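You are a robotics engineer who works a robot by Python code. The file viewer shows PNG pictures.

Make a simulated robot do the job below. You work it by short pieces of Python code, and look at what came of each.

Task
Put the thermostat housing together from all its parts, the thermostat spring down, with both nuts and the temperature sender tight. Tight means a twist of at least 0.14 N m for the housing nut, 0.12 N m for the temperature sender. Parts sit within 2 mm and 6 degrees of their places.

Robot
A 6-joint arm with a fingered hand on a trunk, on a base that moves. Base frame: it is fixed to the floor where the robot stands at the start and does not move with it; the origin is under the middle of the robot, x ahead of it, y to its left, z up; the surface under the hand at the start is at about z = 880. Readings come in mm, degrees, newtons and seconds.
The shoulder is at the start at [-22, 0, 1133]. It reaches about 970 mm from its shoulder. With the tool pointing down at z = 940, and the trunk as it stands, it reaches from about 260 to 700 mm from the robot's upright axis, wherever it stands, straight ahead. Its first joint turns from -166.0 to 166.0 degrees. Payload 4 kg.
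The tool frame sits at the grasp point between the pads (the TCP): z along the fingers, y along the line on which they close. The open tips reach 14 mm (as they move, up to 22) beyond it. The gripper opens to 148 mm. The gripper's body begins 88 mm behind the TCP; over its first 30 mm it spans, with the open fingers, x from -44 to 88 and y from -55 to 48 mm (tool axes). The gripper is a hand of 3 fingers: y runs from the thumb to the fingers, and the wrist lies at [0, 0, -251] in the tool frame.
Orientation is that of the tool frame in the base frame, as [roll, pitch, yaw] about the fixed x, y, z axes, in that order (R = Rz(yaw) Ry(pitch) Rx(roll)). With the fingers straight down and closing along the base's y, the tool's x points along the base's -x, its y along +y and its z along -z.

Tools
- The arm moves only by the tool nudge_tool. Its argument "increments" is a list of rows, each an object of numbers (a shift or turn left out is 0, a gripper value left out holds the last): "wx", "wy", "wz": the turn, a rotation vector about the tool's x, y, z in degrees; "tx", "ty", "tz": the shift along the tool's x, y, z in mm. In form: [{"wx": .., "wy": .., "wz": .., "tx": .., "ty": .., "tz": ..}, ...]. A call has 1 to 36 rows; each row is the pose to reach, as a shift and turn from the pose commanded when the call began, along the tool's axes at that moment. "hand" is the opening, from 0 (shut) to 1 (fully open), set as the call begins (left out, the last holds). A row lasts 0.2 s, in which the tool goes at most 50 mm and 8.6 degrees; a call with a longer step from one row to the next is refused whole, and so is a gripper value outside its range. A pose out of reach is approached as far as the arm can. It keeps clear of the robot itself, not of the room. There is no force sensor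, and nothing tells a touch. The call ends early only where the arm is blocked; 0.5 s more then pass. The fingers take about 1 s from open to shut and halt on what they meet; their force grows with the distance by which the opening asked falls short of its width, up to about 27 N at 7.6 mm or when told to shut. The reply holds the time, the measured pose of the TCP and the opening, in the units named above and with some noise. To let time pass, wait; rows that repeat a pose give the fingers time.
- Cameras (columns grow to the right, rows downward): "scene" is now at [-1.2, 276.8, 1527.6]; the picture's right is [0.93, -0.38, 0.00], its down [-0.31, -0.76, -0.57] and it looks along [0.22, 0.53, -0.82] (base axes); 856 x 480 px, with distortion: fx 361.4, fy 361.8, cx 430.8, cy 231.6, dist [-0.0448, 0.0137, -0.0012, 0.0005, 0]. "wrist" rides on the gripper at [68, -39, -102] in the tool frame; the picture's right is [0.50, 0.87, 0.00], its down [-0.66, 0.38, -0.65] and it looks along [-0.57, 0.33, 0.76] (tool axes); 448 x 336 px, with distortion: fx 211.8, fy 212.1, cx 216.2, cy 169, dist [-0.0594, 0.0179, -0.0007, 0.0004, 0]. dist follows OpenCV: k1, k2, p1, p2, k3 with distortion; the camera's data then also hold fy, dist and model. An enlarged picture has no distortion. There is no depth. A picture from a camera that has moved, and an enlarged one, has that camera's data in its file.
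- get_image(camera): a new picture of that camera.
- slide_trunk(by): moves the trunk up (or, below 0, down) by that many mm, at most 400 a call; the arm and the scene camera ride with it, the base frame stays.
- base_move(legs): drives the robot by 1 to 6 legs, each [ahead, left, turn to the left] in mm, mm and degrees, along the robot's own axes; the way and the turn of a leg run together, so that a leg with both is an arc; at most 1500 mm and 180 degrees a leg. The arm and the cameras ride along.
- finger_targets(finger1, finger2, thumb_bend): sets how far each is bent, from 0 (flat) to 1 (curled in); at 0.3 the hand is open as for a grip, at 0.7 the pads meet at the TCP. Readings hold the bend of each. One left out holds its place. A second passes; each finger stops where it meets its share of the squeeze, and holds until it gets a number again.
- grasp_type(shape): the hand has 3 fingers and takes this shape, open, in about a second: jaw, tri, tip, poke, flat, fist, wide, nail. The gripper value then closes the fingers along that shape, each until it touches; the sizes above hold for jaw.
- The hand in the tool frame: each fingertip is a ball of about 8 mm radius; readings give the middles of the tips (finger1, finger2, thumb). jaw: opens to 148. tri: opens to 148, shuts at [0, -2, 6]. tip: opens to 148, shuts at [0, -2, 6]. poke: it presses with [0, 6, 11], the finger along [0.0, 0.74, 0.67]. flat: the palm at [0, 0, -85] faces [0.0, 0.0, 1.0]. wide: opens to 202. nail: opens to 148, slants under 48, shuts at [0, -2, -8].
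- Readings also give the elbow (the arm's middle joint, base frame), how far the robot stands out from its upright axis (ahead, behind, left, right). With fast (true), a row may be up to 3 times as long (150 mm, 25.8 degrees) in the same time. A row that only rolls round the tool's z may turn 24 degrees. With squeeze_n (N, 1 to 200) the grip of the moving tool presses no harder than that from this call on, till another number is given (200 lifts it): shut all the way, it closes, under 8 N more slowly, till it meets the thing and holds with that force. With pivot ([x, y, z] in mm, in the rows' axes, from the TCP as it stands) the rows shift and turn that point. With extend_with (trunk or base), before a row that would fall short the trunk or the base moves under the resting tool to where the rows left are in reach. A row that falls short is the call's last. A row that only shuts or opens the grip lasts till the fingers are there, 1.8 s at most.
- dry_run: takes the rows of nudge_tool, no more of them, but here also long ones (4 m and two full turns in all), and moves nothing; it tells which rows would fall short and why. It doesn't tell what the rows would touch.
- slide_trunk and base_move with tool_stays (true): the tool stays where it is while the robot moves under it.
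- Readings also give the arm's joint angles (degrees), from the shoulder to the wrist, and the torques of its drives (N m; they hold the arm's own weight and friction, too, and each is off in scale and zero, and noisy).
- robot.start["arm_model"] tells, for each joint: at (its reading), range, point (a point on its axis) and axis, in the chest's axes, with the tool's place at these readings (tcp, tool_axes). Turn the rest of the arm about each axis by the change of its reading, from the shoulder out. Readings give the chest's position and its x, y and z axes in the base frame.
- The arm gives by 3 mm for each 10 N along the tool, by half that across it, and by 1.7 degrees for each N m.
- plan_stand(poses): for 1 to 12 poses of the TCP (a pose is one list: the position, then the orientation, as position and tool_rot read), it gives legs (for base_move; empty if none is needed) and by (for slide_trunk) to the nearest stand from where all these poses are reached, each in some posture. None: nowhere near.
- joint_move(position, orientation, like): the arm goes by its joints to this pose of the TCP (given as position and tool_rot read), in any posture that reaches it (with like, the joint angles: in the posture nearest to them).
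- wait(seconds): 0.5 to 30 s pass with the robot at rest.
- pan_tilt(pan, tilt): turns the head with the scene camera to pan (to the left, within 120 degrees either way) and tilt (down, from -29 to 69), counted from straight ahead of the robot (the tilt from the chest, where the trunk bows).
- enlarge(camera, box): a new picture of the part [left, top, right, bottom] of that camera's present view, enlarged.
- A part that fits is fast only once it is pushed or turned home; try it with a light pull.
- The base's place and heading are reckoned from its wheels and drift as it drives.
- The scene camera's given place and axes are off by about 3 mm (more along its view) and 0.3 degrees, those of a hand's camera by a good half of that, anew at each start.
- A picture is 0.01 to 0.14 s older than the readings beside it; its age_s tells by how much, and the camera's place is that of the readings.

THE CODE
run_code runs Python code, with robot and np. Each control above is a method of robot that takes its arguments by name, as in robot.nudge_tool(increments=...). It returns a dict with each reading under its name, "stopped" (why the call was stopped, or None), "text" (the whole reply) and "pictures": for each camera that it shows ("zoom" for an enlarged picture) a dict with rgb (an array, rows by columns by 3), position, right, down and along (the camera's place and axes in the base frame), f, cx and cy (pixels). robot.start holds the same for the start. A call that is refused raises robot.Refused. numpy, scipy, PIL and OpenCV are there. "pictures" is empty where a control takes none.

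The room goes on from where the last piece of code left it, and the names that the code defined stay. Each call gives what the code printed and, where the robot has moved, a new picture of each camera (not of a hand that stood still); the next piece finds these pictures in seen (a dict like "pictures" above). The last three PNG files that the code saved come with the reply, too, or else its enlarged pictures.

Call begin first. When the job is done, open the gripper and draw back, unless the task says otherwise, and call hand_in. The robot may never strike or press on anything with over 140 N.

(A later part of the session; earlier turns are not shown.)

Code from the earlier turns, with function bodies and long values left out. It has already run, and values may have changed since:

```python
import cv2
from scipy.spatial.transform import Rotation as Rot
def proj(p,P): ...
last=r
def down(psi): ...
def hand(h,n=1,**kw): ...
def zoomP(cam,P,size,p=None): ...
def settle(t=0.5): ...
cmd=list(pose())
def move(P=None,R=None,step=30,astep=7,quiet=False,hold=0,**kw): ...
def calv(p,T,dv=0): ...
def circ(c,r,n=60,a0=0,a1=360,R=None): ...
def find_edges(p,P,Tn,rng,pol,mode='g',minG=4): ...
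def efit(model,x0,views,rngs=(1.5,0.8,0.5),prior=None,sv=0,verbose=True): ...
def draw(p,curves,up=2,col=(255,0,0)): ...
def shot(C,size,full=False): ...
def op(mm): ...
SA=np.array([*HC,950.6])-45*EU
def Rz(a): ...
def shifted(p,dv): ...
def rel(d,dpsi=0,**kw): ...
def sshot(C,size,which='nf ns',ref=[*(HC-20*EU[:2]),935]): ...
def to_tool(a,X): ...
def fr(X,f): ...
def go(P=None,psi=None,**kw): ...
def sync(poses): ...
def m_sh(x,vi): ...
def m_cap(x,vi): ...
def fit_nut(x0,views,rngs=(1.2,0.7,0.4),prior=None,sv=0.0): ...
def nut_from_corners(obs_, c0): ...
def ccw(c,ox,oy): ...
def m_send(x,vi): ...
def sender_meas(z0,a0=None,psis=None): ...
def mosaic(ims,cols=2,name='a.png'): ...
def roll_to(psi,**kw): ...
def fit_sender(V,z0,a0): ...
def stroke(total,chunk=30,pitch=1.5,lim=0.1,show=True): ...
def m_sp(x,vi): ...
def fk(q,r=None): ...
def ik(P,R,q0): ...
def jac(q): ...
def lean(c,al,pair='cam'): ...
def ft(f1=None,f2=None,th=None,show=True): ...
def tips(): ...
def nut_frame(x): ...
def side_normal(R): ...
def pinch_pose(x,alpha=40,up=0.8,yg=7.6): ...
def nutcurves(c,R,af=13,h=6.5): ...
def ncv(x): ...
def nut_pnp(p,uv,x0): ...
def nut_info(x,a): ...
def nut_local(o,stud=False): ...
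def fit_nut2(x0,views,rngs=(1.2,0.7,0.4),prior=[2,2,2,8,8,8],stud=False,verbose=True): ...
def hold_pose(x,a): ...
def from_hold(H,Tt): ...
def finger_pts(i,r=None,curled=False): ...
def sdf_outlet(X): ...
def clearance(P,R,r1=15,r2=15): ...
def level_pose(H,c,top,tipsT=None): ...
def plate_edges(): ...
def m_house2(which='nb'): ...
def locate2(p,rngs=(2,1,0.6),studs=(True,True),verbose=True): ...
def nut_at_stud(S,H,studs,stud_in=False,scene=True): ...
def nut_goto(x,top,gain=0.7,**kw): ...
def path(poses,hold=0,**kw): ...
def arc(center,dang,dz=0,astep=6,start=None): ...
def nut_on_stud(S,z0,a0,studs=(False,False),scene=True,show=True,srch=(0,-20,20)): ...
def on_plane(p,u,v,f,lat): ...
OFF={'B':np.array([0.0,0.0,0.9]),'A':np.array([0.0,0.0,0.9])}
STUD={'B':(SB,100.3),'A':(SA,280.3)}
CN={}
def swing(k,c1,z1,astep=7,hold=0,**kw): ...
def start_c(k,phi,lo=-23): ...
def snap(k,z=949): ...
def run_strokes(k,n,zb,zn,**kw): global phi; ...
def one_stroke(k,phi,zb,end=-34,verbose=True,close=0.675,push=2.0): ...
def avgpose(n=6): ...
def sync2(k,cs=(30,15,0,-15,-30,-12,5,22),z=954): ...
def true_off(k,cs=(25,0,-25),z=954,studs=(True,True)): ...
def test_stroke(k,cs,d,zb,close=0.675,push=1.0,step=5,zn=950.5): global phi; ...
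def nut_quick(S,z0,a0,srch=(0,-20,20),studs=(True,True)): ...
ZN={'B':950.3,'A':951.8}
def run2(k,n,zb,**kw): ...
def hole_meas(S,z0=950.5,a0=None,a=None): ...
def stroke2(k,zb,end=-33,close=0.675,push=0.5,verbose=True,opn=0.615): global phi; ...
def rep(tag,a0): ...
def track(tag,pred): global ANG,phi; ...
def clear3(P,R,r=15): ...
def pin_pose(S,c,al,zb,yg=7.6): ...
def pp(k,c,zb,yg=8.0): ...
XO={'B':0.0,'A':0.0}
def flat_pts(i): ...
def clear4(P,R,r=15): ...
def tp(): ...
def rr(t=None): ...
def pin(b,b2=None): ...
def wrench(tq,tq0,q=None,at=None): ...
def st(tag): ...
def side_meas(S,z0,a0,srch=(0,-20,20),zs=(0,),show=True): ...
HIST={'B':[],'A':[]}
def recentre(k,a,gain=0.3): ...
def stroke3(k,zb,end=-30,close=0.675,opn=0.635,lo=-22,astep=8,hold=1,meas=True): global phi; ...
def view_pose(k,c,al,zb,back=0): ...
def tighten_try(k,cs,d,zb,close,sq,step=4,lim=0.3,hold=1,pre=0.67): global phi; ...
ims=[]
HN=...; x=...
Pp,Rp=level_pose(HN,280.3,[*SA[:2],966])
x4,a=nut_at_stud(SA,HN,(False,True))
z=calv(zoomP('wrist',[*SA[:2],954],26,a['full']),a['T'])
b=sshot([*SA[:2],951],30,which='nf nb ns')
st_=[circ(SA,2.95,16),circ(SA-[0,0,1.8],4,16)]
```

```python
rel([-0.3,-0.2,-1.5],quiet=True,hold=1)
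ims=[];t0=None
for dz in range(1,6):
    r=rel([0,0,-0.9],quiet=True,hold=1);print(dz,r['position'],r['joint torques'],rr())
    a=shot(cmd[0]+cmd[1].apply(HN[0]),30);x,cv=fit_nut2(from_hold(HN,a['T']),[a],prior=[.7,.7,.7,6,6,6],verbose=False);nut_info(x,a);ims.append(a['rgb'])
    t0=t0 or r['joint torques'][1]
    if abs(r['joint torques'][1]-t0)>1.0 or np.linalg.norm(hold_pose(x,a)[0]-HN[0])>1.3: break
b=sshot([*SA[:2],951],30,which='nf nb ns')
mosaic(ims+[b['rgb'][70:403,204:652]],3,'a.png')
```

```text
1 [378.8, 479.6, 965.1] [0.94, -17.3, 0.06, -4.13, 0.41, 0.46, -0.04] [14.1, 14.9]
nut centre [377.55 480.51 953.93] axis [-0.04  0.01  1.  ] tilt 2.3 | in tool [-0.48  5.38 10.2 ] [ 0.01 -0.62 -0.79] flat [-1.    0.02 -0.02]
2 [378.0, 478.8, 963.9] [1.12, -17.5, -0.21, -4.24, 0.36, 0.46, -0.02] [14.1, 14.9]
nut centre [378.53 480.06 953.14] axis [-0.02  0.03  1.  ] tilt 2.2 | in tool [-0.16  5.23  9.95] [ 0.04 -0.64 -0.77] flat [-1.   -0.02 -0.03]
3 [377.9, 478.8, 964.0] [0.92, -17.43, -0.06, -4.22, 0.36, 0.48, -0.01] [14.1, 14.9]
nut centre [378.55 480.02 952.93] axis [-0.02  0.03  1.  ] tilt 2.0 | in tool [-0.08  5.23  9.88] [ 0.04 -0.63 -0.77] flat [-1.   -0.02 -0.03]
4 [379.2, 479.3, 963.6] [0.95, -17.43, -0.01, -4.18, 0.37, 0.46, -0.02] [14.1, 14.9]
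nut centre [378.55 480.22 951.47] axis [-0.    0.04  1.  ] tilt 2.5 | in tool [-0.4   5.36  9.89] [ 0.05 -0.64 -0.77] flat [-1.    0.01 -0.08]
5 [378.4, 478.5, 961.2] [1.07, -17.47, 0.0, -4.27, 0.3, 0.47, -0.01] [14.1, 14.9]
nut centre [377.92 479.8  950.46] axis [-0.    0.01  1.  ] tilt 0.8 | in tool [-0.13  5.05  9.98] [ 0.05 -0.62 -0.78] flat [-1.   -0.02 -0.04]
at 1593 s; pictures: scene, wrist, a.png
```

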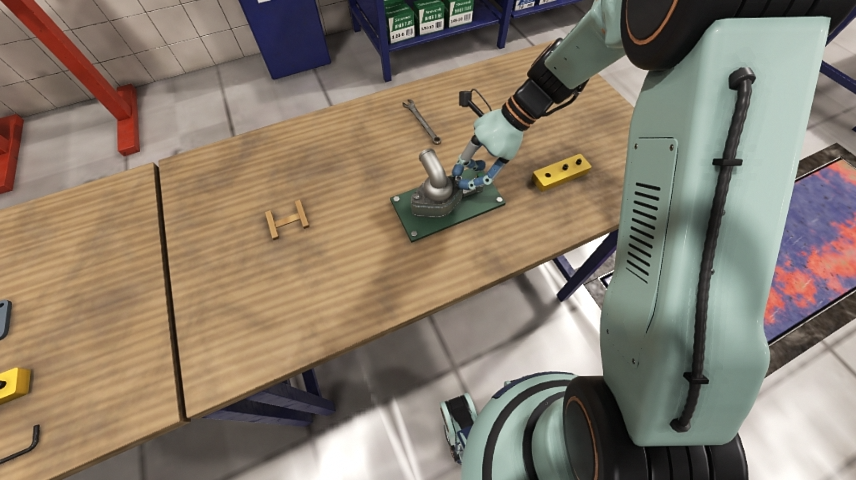

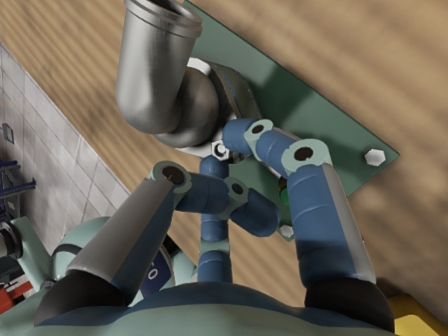

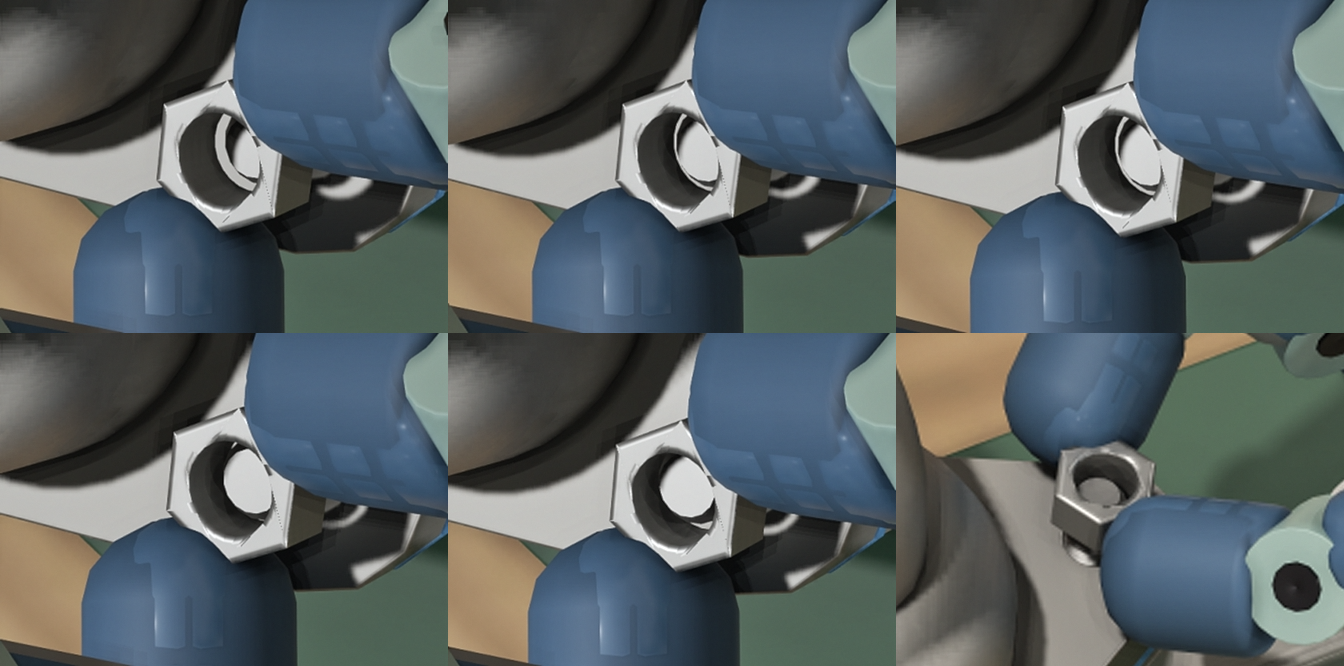

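```python
ims=[]
for dz in range(1,5):
    r=rel([0,0,-0.75],quiet=True,hold=1);print(dz,r['position'],r['joint torques'],rr())
    a=shot(cmd[0]+cmd[1].apply(HN[0]),30);x,cv=fit_nut2(from_hold(HN,a['T']),[a],prior=[.7,.7,.7,6,6,6],stud=True,verbose=False);nut_info(x,a);ims.append(a['rgb'])
    if abs(r['joint torques'][1]-t0)>0.9: break
r=path(arc(SA,-25,astep=4),hold=1);print(r['joint torques'],rr());ims.append(shot([*SA[:2],949],30)['rgb'])
rel([0,0,1],quiet=True)
ft(0.655,0.655,None);ft(0.635,0.635,None)
rel([0,0,9],step=3,quiet=True)
aN=Rot.from_rotvec(x[3:],degrees=True).as_euler('xyz',degrees=True)[2]-25
k='A';S,c0=STUD[k];OFF['A']=np.array([0.3,0.3,0.3]);XO['A']=0
move(*pp(k,c0,960),step=4,astep=4,quiet=True,hold=2);CN[k]=(c0,960)
x,phi,a,im,s=nut_quick(SA,951.8,aN);xh,im2,_=hole_meas(SA,x[2],phi,a);print(x,xh,phi,aN%60,s,a['T'][0]-cmd[0])
mosaic(ims+[cv2.resize(im2,None,fx=.5,fy=.5)],3,'a.png')
```

```text
1 [378.8, 478.9, 960.0] [1.33, -17.51, 0.0, -4.21, 0.26, 0.43, -0.04] [14.1, 14.9]
nut centre [378.09 480.68 949.25] axis [-0.03  0.01  1.  ] tilt 2.0 | in tool [-0.17  4.89 10.26] [ 0.02 -0.62 -0.78] flat [-1.   -0.01 -0.01]
2 [379.5, 479.0, 958.6] [0.97, -18.15, -0.09, -4.39, 0.33, 0.6, -0.01] [12.2, 13.1]
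nut centre [378.83 480.73 948.29] axis [0.01 0.03 1.  ] tilt 2.0 | in tool [-0.17  4.72 10.57] [ 0.07 -0.63 -0.77] flat [-1.   -0.02 -0.07]
3 [379.2, 479.0, 958.4] [0.49, -17.11, -0.01, -4.3, 0.51, 0.49, -0.06] [15.1, 13.1]
nut centre [378.98 480.75 947.7 ] axis [-0.01  0.02  1.  ] tilt 1.0 | in tool [ 0.16  4.87 10.73] [ 0.05 -0.62 -0.78] flat [-1.   -0.01 -0.05]
4 [377.0, 477.0, 959.6] [-1.05, -16.4, -0.09, -3.44, 0.74, 0.9, -0.04] [15.4, 13.0]
nut centre [377.92 478.86 948.17] axis [-0.03  0.06  1.  ] tilt 4.0 | in tool [ 0.29  5.2  10.08] [ 0.02 -0.66 -0.75] flat [-1.   -0.04  0.  ]
[-1.5, -14.91, -0.02, -3.5, 0.72, 0.8, 0.03] [13.2, 13.0]
t 1600.0 bend [0.65, 0.65, 1.0] [[17.2, -0.6, 5.6], [17.4, 0.5, 6.0], [-26.2, 0.6, -41.8]] 39.0
t 1601.4 bend [0.63, 0.64, 1.0] [[20.9, 0.6, 6.5], [19.8, 1.4, 4.8], [-29.1, 0.3, -38.9]] 36.8
[378.62 480.61 951.72   0.29  -0.22  10.05] [378.51 480.49 951.72   0.02  -0.02  10.46] 10.050251764797542 40.890270596348316 32 [ 0.9  -0.64  0.08]
at 1605 s; pictures: scene, wrist, a.png
```

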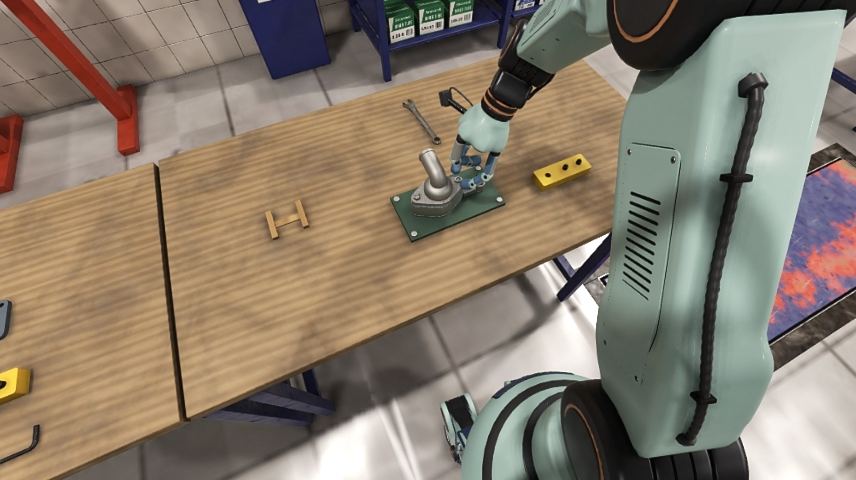

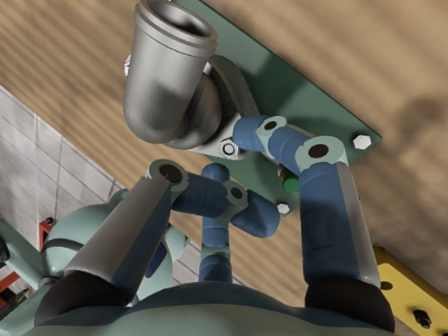

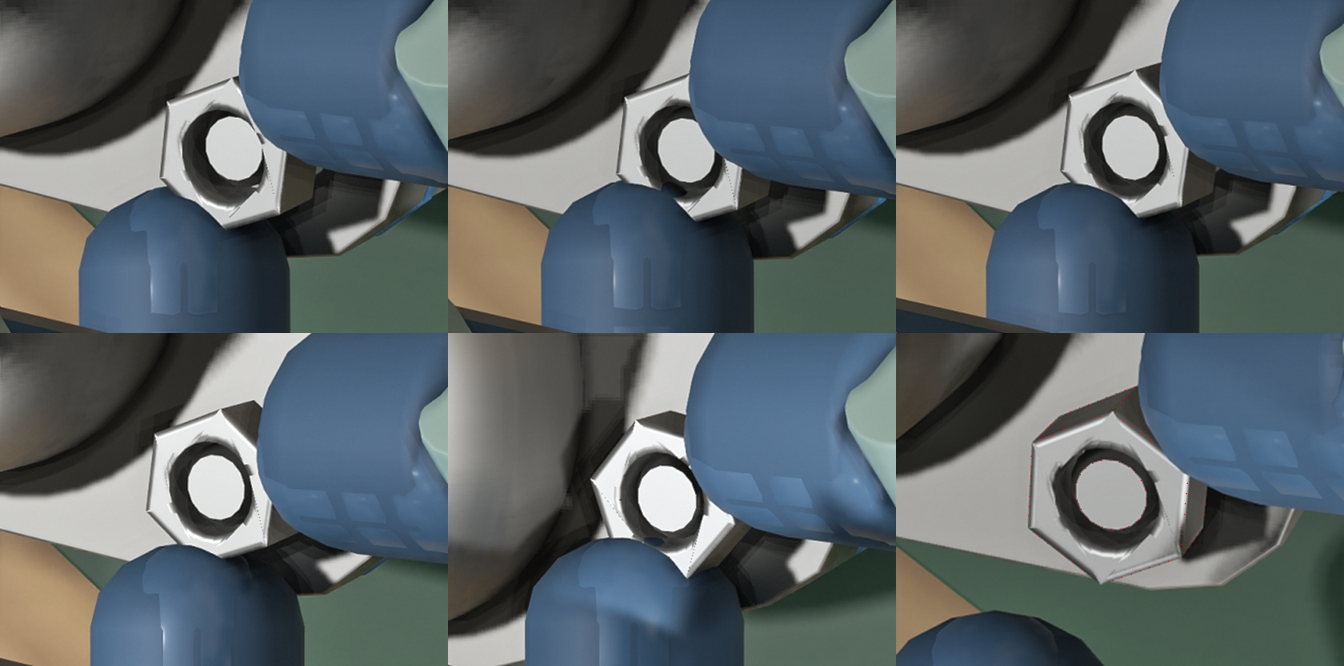

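```python
AL=30;ZN['A']=951.72
sync2('A',cs=(20,0,-20,-8,10),z=959)
def top_meas(k,z0,a0):
    S=STUD[k][0];a=shot([*S[:2],z0-1],28);best=None
    for d0 in ((0,0),(.8,0),(-.8,0),(0,.8),(0,-.8)):
        d,_=efit(lambda x,vi:[(*circ(S-np.r_[x,0],2.95,24),0,'g')],d0,[a],rngs=(0.8,.5,.3),prior=[1,1],verbose=False)
        P,Tn=circ(S-np.r_[d,0],2.95,24);e,nr,ok,s_=find_edges(a,P,Tn,0.4,0,'g');sc=((np.abs(((proj(a,P)-e)*nr).sum(1)/s_)<0.08)&ok).sum()-0.5*np.hypot(*d)
        if best is None or sc>best[0]: best=(sc,d)
    d=best[1];a=shifted(a,np.r_[d,0]);best=None
    for da in (0,-20,20):
        x,cv=fit_nut2(np.r_[S[:2],z0,0,0,a0+da],[a],stud=True,prior=[.05,.05,2,.2,.2,15],verbose=False);sc=0
        for P,Tn,pol,mode in cv[0]:
            e,nr,ok,s_=find_edges(a,P,Tn,0.5,pol,mode);sc+=((np.abs(((proj(a,P)-e)*nr).sum(1)/s_)<0.12)&ok).sum()
        if best is None or sc>best[0]: best=(sc,x,cv)
    x=best[1];ang=Rot.from_rotvec(x[3:],degrees=True).as_euler('xyz',degrees=True)[2]%60
    return x,ang,a,draw(a,best[2][0]+[circ(S,2.95,24)])
def stroke4(k,zb,end=-30,close=0.675,opn=0.632,lo=-22,astep=8,hold=1,push=0):
    global phi
    S,c0=STUD[k];cs=start_c(k,phi,lo=lo)
    if cs-c0>33: cs=c0+33
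    d=cs-c0-end
    swing(k,cs,zb+5);swing(k,cs,zb+push,hold=1);j0=last['joint torques']
    pin(close);r0=tp();j1=last['joint torques']
    if push: swing(k,cs,zb)
    swing(k,c0+end,zb,astep=astep,hold=hold);r2=tp();j2=last['joint torques']
    pin(opn)
    swing(k,c0+end+10,zb+6);swing(k,c0,zb+8,hold=2)
    x,p2,a,im=top_meas(k,ZN[k]-0.2,phi-d)
    pm=np.array(last['position'])-cmd[0];cmd[0]=cmd[0]+0.2*(0.5*pm+0.5*(a['T'][0]-cmd[0])-OFF[k])
    est=(ZN[k]-x[2])/1.25*360;dd=(phi-p2-est+30)%60-30+est
    print(f'c {cs-c0:.0f} d {d:.0f} turned {dd:.0f} top {x[2]:.2f} ang {p2:.1f}',r0,r2,'j2',j0[1],j1[1],j2[1],'j7',j0[6],j1[6],j2[6],'e',pm.round(1),(a['T'][0]-cmd[0]).round(1))
    HIST[k].append((x[2],p2));phi=p2;ZN[k]=x[2];return d,dd,im
OFF['A']=np.array([0.2,0.0,0.0]);ims=[]
for i in range(6):
    d,dd,im=stroke4('A',950.2);ims.append(im)
mosaic(ims,3,'a.png')
```

```text
sync [-0.01  0.07 -0.06  0.96  0.35 -0.54] [0.04 0.15 0.1  0.46 0.74 0.73]
c -0 d 30 turned 27 top 951.61 ang 42.9 [[15.7, 5.6], [19.6, 7.5]] [[14.4, 5.9], [14.6, 6.6]] j2 -16.15 -16.21 -14.7 j7 -0.04 -0.03 0.02 e [0.4 0.3 0.7] [-0.4 -0.9  0. ]
c 33 d 63 turned -2 top 951.62 ang 44.8 [[14.7, 5.8], [13.0, 7.5]] [[14.3, 6.0], [14.0, 5.8]] j2 -18.99 -19.02 -15.17 j7 -0.03 -0.04 -0.03 e [-0.6  1.   0.5] [-0.3 -0.5  0.1]
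c 33 d 63 turned 6 top 951.59 ang 39.3 [[14.3, 5.5], [15.4, 6.0]] [[14.3, 5.5], [15.1, 5.6]] j2 -18.98 -18.58 -14.28 j7 -0.03 -0.04 -0.04 e [ 0.2  0.9 -1.3] [ 0.1 -0.8 -0.3]
c 29 d 59 turned 25 top 951.52 ang 14.3 [[15.4, 6.2], [17.7, 7.1]] [[13.7, 6.2], [14.0, 5.9]] j2 -18.38 -18.6 -15.14 j7 -0.03 -0.01 -0.08 e [-0.8  0.2  0.1] [-0.2 -0.7  0. ]
c 4 d 34 turned -23 top 951.56 ang 37.3 [[13.8, 5.9], [13.9, 6.7]] [[14.7, 5.7], [13.2, 6.3]] j2 -17.06 -17.07 -14.88 j7 0.01 -0.07 -0.06 e [-0.7 -0.4  0.3] [ 0.1 -0.6  0.1]
c 27 d 57 turned 50 top 951.46 ang 47.2 [[14.5, 6.5], [17.4, 7.8]] [[13.8, 7.1], [13.6, 7.0]] j2 -18.6 -18.37 -15.4 j7 -0.03 -0.02 -0.05 e [-0.5  1.1  0. ] [-0.  -0.6 -0. ]
at 1666 s; pictures: scene, wrist, a.png
```

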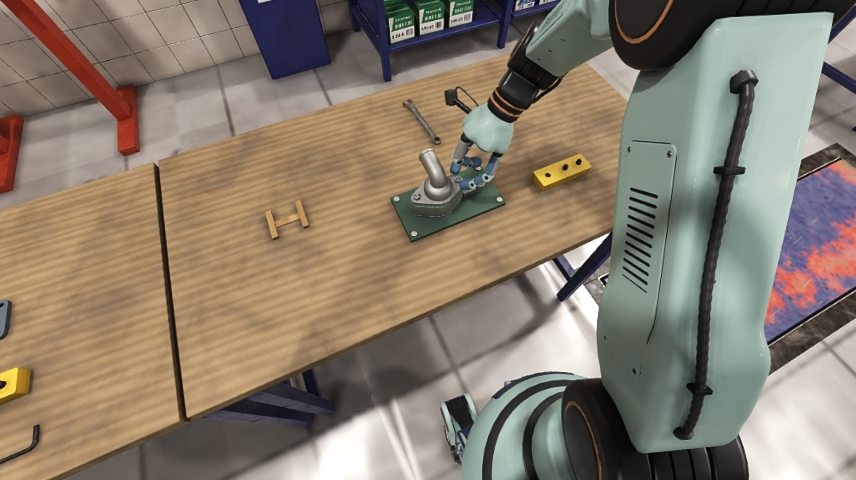

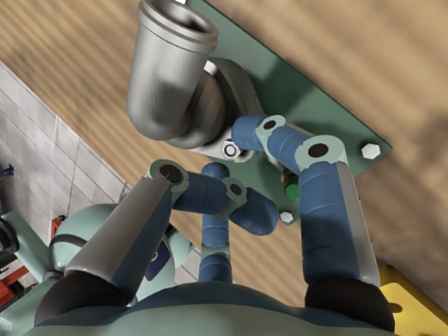

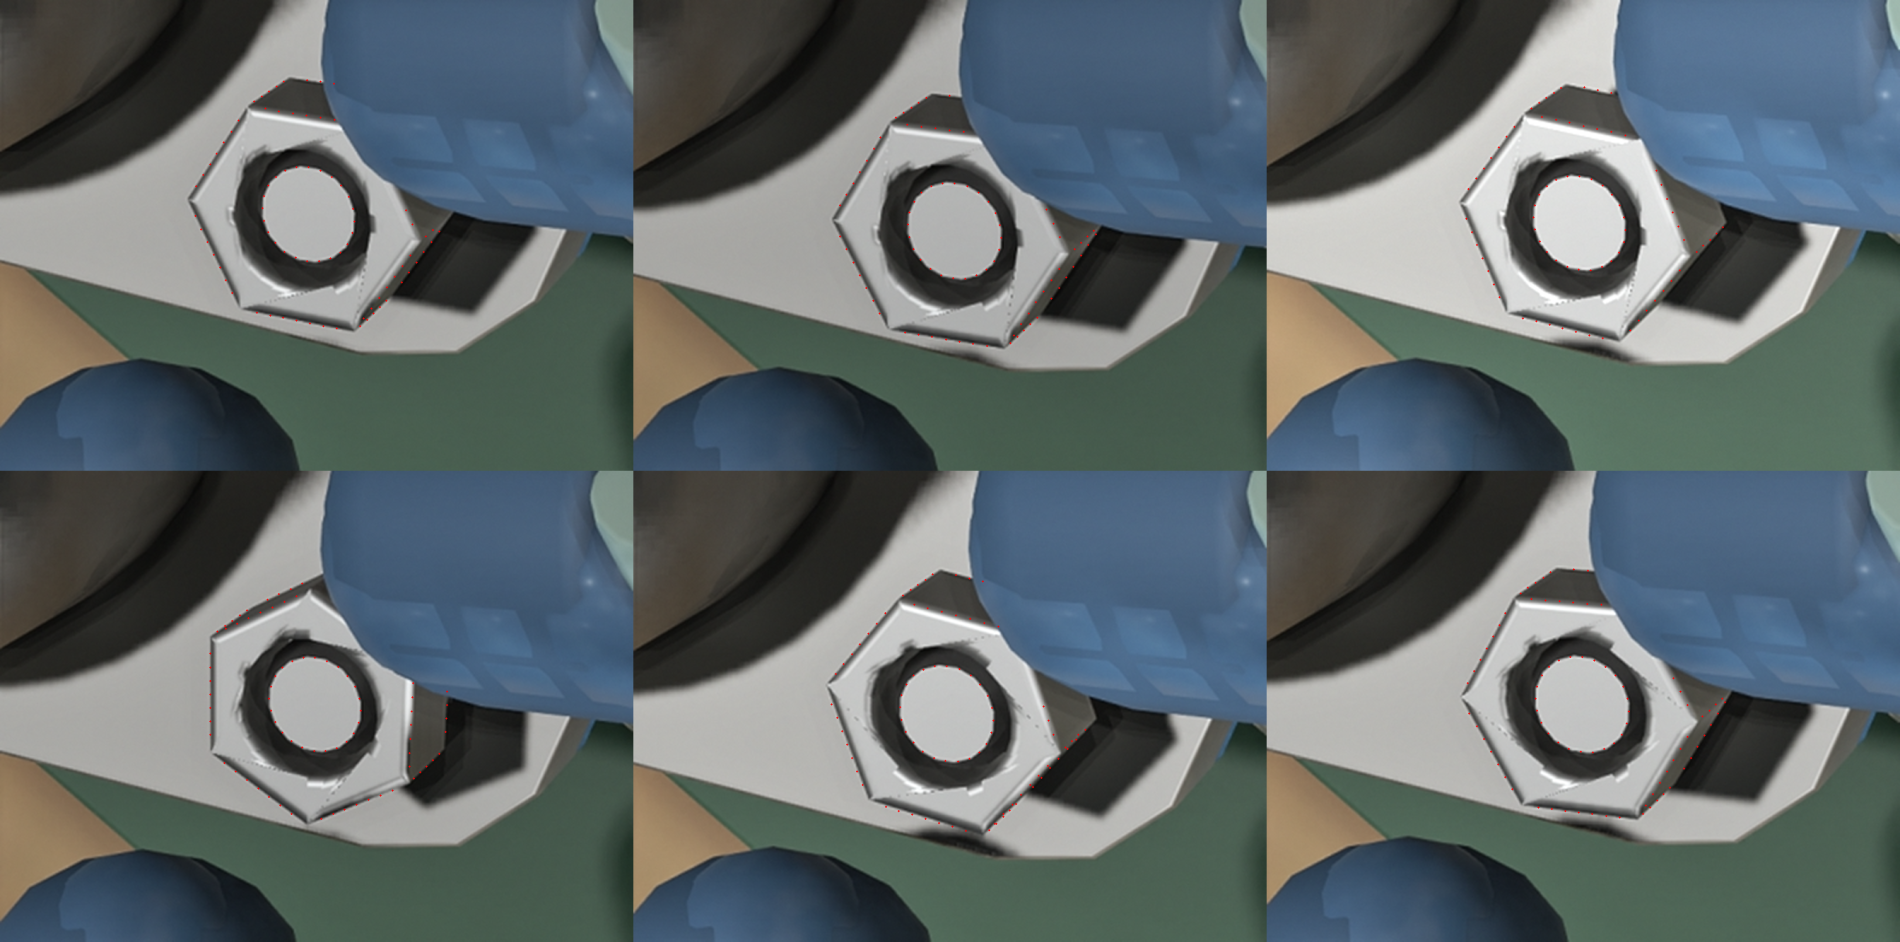

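```python
swing('A',280.3,970)
outA=Rz(280.3).apply([1,0,0])
rel(outA*50+[0,0,70],step=15,quiet=True)
ft(0.5,0.5,None,show=False);r=hand(op(70),8,squeeze_n=25);settle(1);tips()
Pm=cmd[0].copy();move(Pm,down(10.3),quiet=True);go(Pm,130.3,astep=14,quiet=True)
PR='t2';move(Pm,lean(280.3,AL,PR),quiet=True)
ft(0.0,0.5,0.5);settle(2);move(None,None,squeeze_n=6,quiet=True);pin(0.6);settle(1);pin(0.632);settle(1);tips()
P,R=pp('A',280.3,985);print(clear4(P,R,21))
move(P,R,step=12,quiet=True);CN['A']=(280.3,985)
sync2('A',cs=(20,0,-20,-8,10,0),z=960)
x,phi,a,im=top_meas('A',ZN['A'],phi);print(x,phi,a['T'][0]-cmd[0]);mosaic([im],1,'a.png')
```

```text
t 1673.6 bend [0.51, 0.51, 0.51] [[42.4, 0.1, 5.1], [42.4, 0.2, 4.9], [43.0, 0.3, 6.9]] 69.6
t 1680.3 bend [0.19, 0.5, 0.5] [[96.6, -0.1, -3.3], [44.9, 0.2, 6.3], [44.7, -0.5, 6.4]] 109.2
t 1686.9 bend [0.0, 0.63, 0.63] [[113.4, 0.2, -14.1], [21.6, 0.1, 6.9], [20.2, -0.1, 5.8]] 111.0
[21.5 25.6 56.5 76.1]
sync [ 0.12  0.04 -0.07  0.1  -0.37  0.32] [0.03 0.08 0.13 0.23 0.5  0.34]
[378.51 480.49 951.37  -0.     0.01  46.9 ] 46.896142655426 [ 0.86 -0.04 -0.14]
at 1696 s; pictures: scene, wrist, a.png
```

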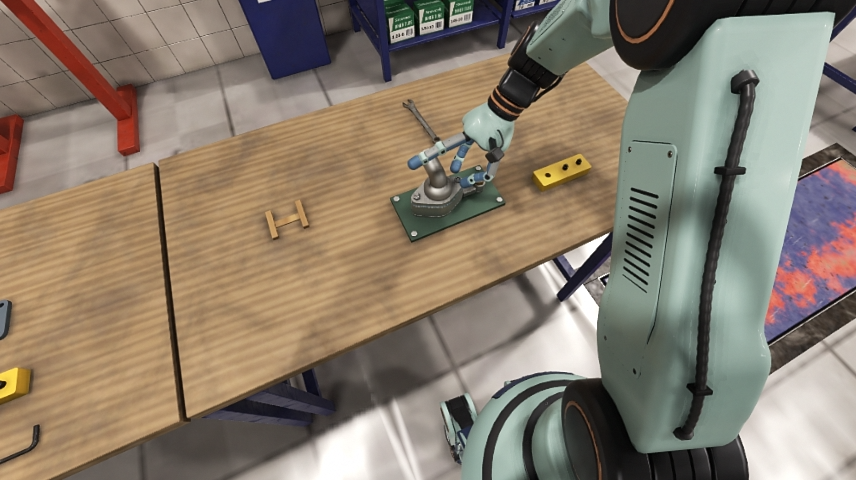

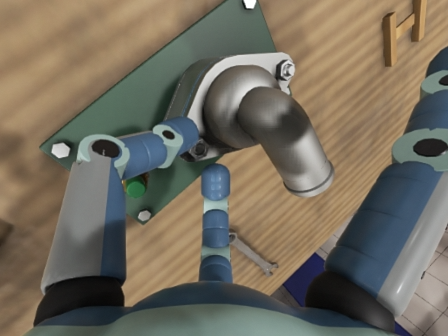

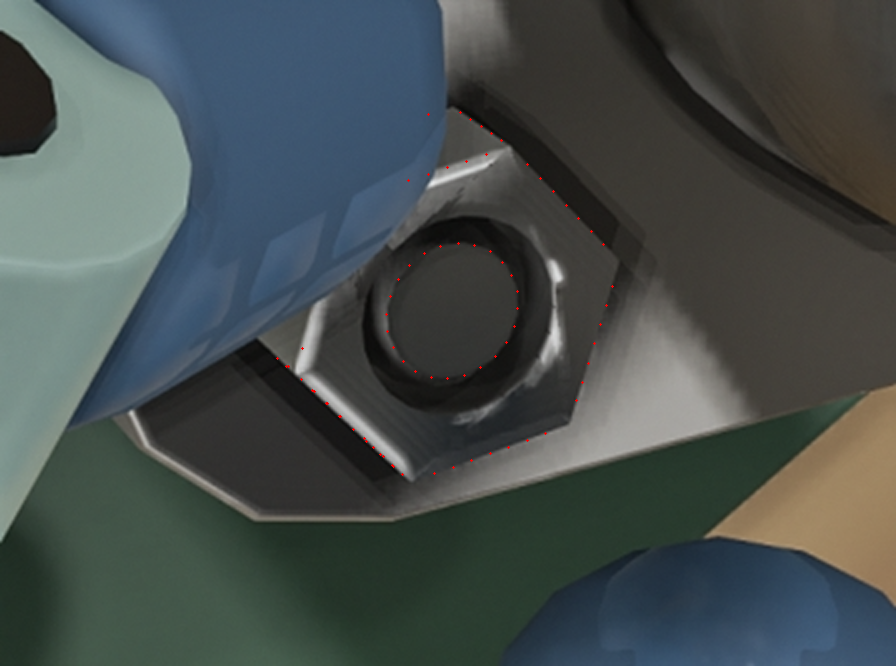

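```python
ZN['A']=951.4;OFF['A']=np.array([0.4,0.0,0.0]);ims=[]
for i in range(6):
    d,dd,im=stroke4('A',950.6);ims.append(im)
mosaic(ims,3,'a.png')
```

```text
c 33 d 63 turned -6 top 951.52 ang 53.1 [[14.5, 7.2], [13.4, 6.5]] [[13.7, 6.7], [14.3, 6.0]] j2 -18.9 -18.63 -14.97 j7 -0.01 -0.01 -0.04 e [0.1 0.3 1.8] [ 0.1 -0.2  0.3]
c -17 d 13 turned 6 top 951.40 ang 47.0 [[15.8, 6.5], [12.9, 5.7]] [[14.7, 6.6], [12.9, 5.7]] j2 -15.6 -15.72 -14.82 j7 -0.04 -0.04 -0.05 e [ 0.5  1.7 -0.9] [ 0.6 -0.3 -0.3]
c 33 d 63 turned -7 top 951.40 ang 54.1 [[14.7, 5.9], [13.5, 6.3]] [[13.8, 5.7], [13.5, 6.3]] j2 -18.18 -18.74 -15.54 j7 -0.01 -0.03 -0.04 e [ 1.3  0.7 -0.4] [ 0.6 -1.1  0.1]
c -16 d 14 turned 7 top 951.46 ang 47.0 [[14.6, 7.1], [14.4, 5.7]] [[14.6, 7.1], [14.4, 5.7]] j2 -15.74 -15.89 -14.66 j7 -0.01 -0.05 -0.04 e [ 0.4  1.5 -0.1] [ 0.6 -0.6  0.1]
c 33 d 63 turned 4 top 951.45 ang 42.6 [[13.7, 6.0], [12.8, 6.1]] [[13.7, 6.0], [14.5, 5.7]] j2 -18.55 -18.9 -15.11 j7 0.01 -0.06 -0.06 e [ 0.8  0.8 -0.6] [ 0.2 -1.  -0.2]
c 32 d 62 turned -4 top 951.39 ang 46.6 [[14.4, 6.7], [14.0, 6.6]] [[14.0, 6.0], [14.0, 6.6]] j2 -18.76 -18.72 -14.86 j7 0.03 -0.07 -0.04 e [ 0.8 -0.5  0.5] [ 0.6 -0.5  0.1]
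at 1746 s; pictures: scene, wrist, a.png
```

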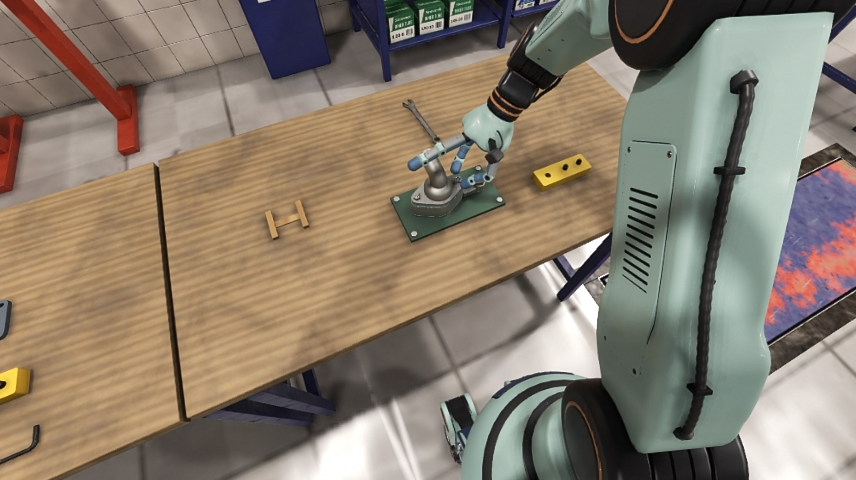

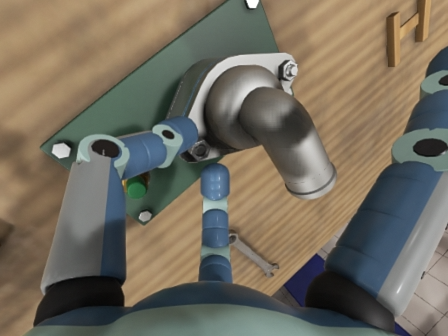

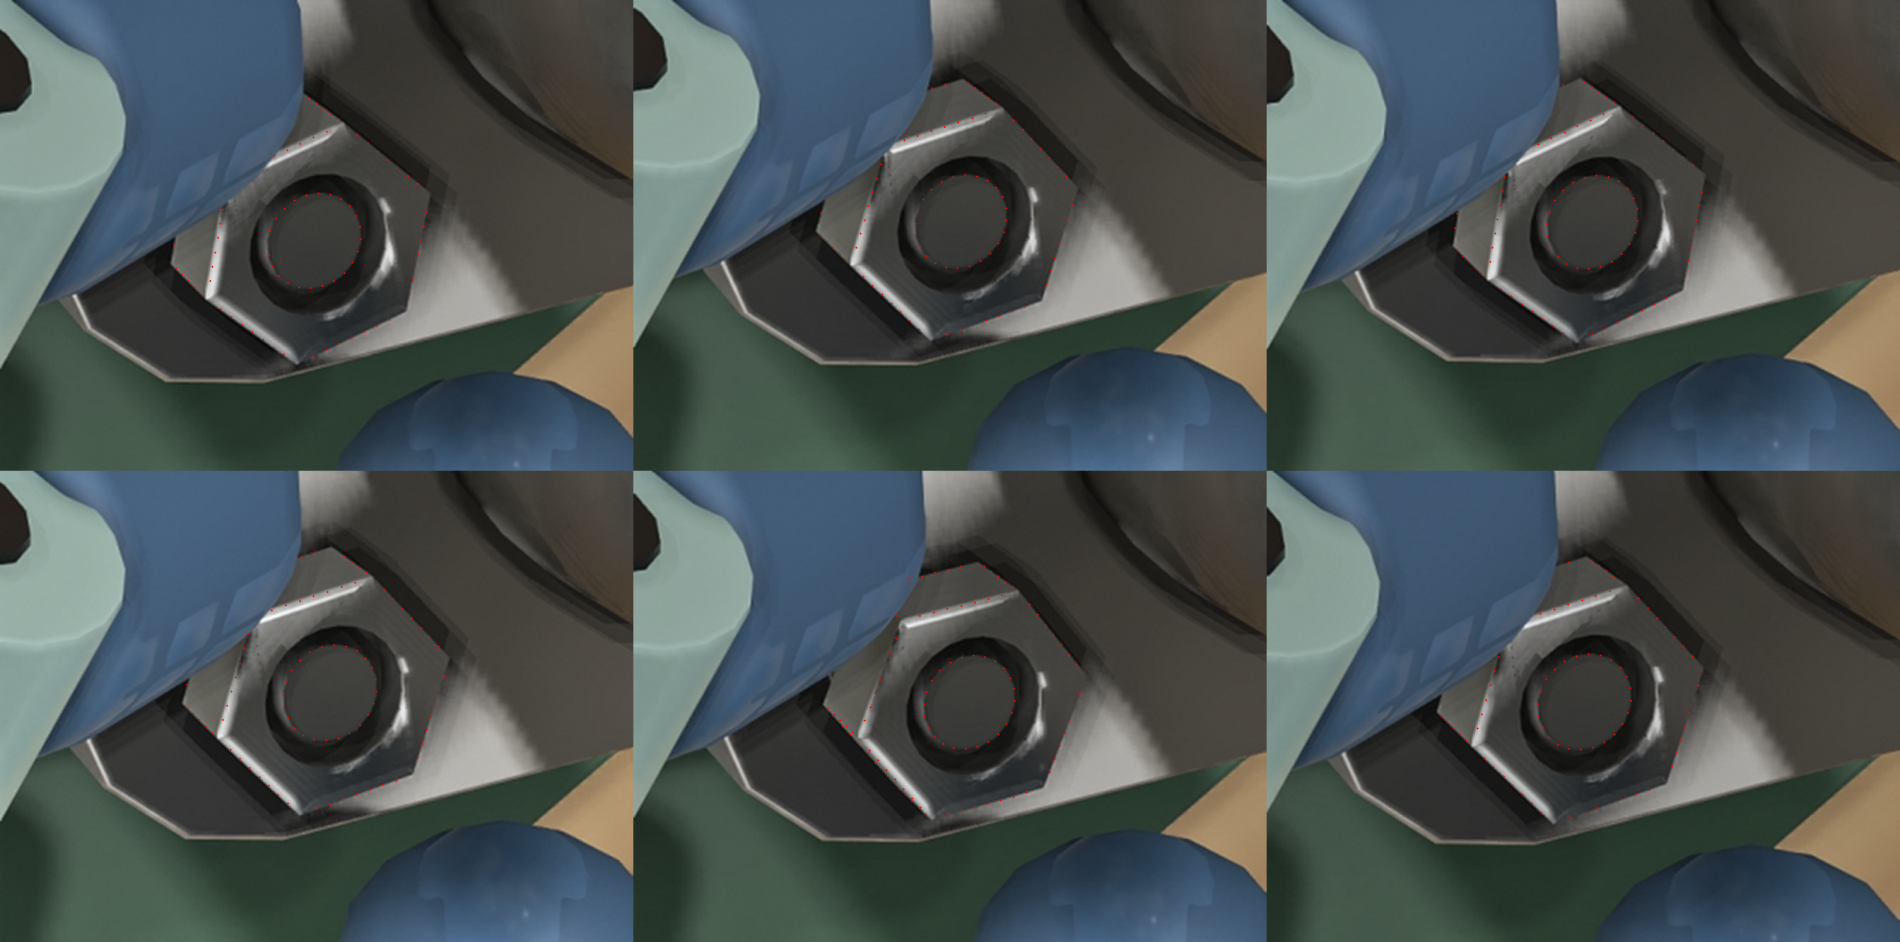

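```python
ims=[]
for i in range(5):
    d,dd,im=stroke4('A',ZN['A']+1.3,push=0.8,end=-32,lo=-27);ims.append(im)
mosaic(ims,3,'a.png')
```

```text
c -24 d 8 turned 2 top 951.39 ang 45.0 [[15.4, 7.0], [13.4, 6.0]] [[12.7, 5.7], [14.1, 5.4]] j2 -15.31 -16.19 -14.46 j7 -0.04 0.01 0.02 e [0.9 0.6 0.7] [ 0.5 -0.3  0.6]
c -25 d 7 turned 1 top 951.37 ang 43.7 [[15.2, 7.3], [13.9, 6.2]] [[14.8, 6.0], [14.6, 5.7]] j2 -15.7 -16.34 -15.1 j7 0.01 0.03 -0.04 e [0.3 0.4 0.3] [ 0.6 -0.5  0.4]
c -27 d 5 turned 0 top 951.34 ang 43.5 [[14.9, 7.0], [14.3, 5.9]] [[14.3, 6.3], [13.9, 7.1]] j2 -15.61 -15.92 -14.12 j7 -0.04 0.02 -0.01 e [ 0.2 -0.2  0. ] [ 0.7 -0.5  0.3]
c -27 d 5 turned 2 top 951.38 ang 41.3 [[15.6, 6.4], [14.5, 5.7]] [[15.0, 5.9], [14.8, 5.6]] j2 -15.67 -15.74 -14.97 j7 -0.01 -0.01 -0.05 e [ 0.6 -0.6 -0.8] [ 0.1 -0.2  0.3]
c 31 d 63 turned 52 top 951.30 ang 49.0 [[15.3, 7.4], [14.1, 5.3]] [[14.1, 5.8], [12.0, 6.0]] j2 -19.12 -19.27 -14.87 j7 -0.01 -0.01 -0.04 e [0.5 2.  1. ] [-0.2 -0.6  0.8]
at 1785 s; pictures: scene, wrist, a.png
```

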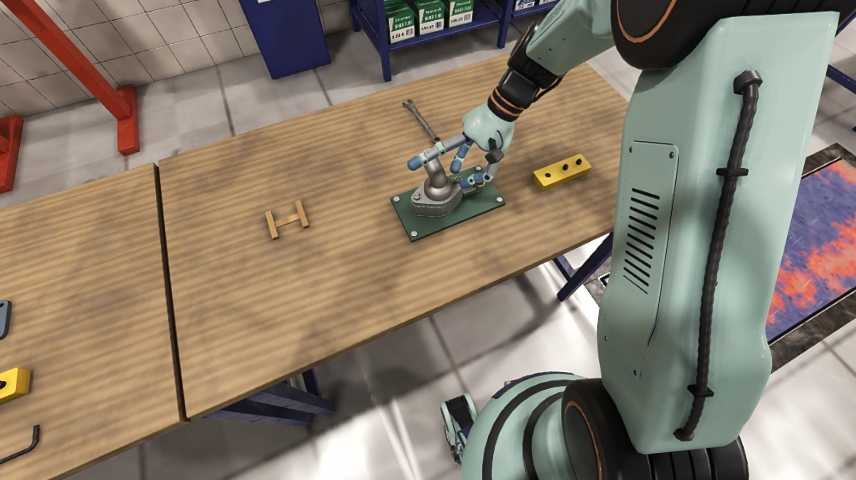

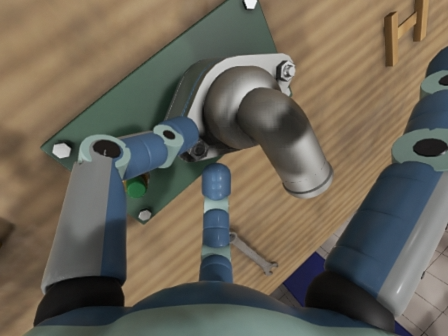

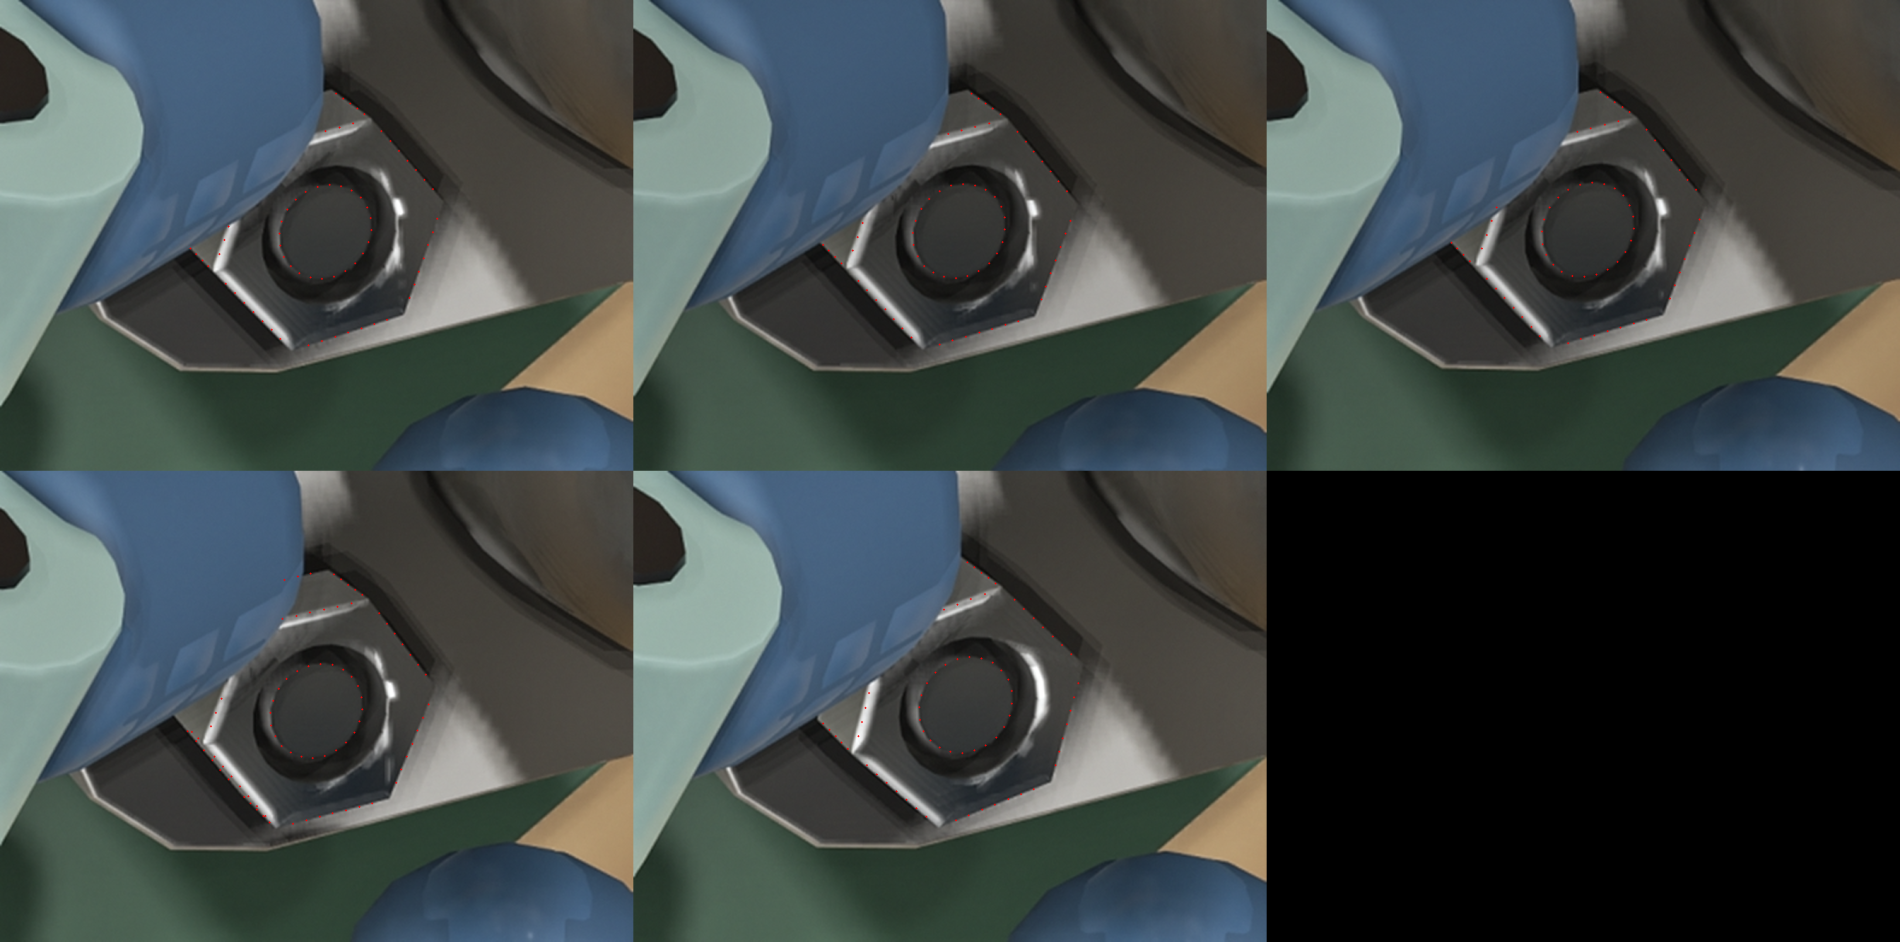

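```python
ims=[]
for i in range(6):
    d,dd,im=stroke4('A',ZN['A']+1.3,push=0.8,end=-34,lo=-12,close=0.678);ims.append(im)
mosaic(ims,3,'a.png')
```

```text
c 33 d 67 turned 14 top 951.19 ang 34.5 [[14.3, 6.4], [12.8, 5.2]] [[15.0, 7.2], [14.1, 6.1]] j2 -19.21 -19.47 -14.27 j7 0.0 0.03 -0.02 e [0.5 1.8 1.4] [ 0.2 -0.6  1. ]
c 24 d 58 turned 48 top 950.99 ang 46.9 [[14.8, 7.0], [13.3, 6.6]] [[14.1, 5.8], [14.5, 5.1]] j2 -18.67 -18.61 -14.88 j7 -0.03 0.01 -0.01 e [0.1 0.4 0.1] [ 0.2 -0.3 -0.2]
c 33 d 67 turned 117 top 950.68 ang 49.8 [[15.1, 5.9], [13.2, 5.5]] [[13.0, 6.4], [13.7, 6.7]] j2 -19.86 -19.43 -14.62 j7 0.03 0.01 0.02 e [-0.  -0.  -0.7] [ 0.6 -0.4 -0.2]
c 33 d 67 turned 3 top 950.59 ang 46.4 [[15.4, 6.9], [13.3, 5.7]] [[15.6, 6.6], [13.1, 7.4]] j2 -19.36 -19.51 -14.47 j7 0.04 0.02 -0.05 e [-1.   0.4  0.4] [ 0.4 -0.9  0.3]
c 33 d 67 turned 60 top 950.34 ang 46.5 [[14.3, 5.8], [13.5, 5.9]] [[14.5, 5.8], [13.9, 6.2]] j2 -18.68 -19.55 -14.08 j7 -0.05 -0.01 0.02 e [-0.8  1.3 -0.4] [ 0.1 -0.9 -0.2]
c 33 d 67 turned 3 top 950.35 ang 43.5 [[15.9, 6.7], [13.2, 6.0]] [[14.0, 6.3], [14.5, 6.9]] j2 -18.62 -19.13 -13.67 j7 0.06 0.01 0.02 e [-0.1  1.9  0.7] [ 0.6 -0.3  0.4]
at 1842 s; pictures: scene, wrist, a.png
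```

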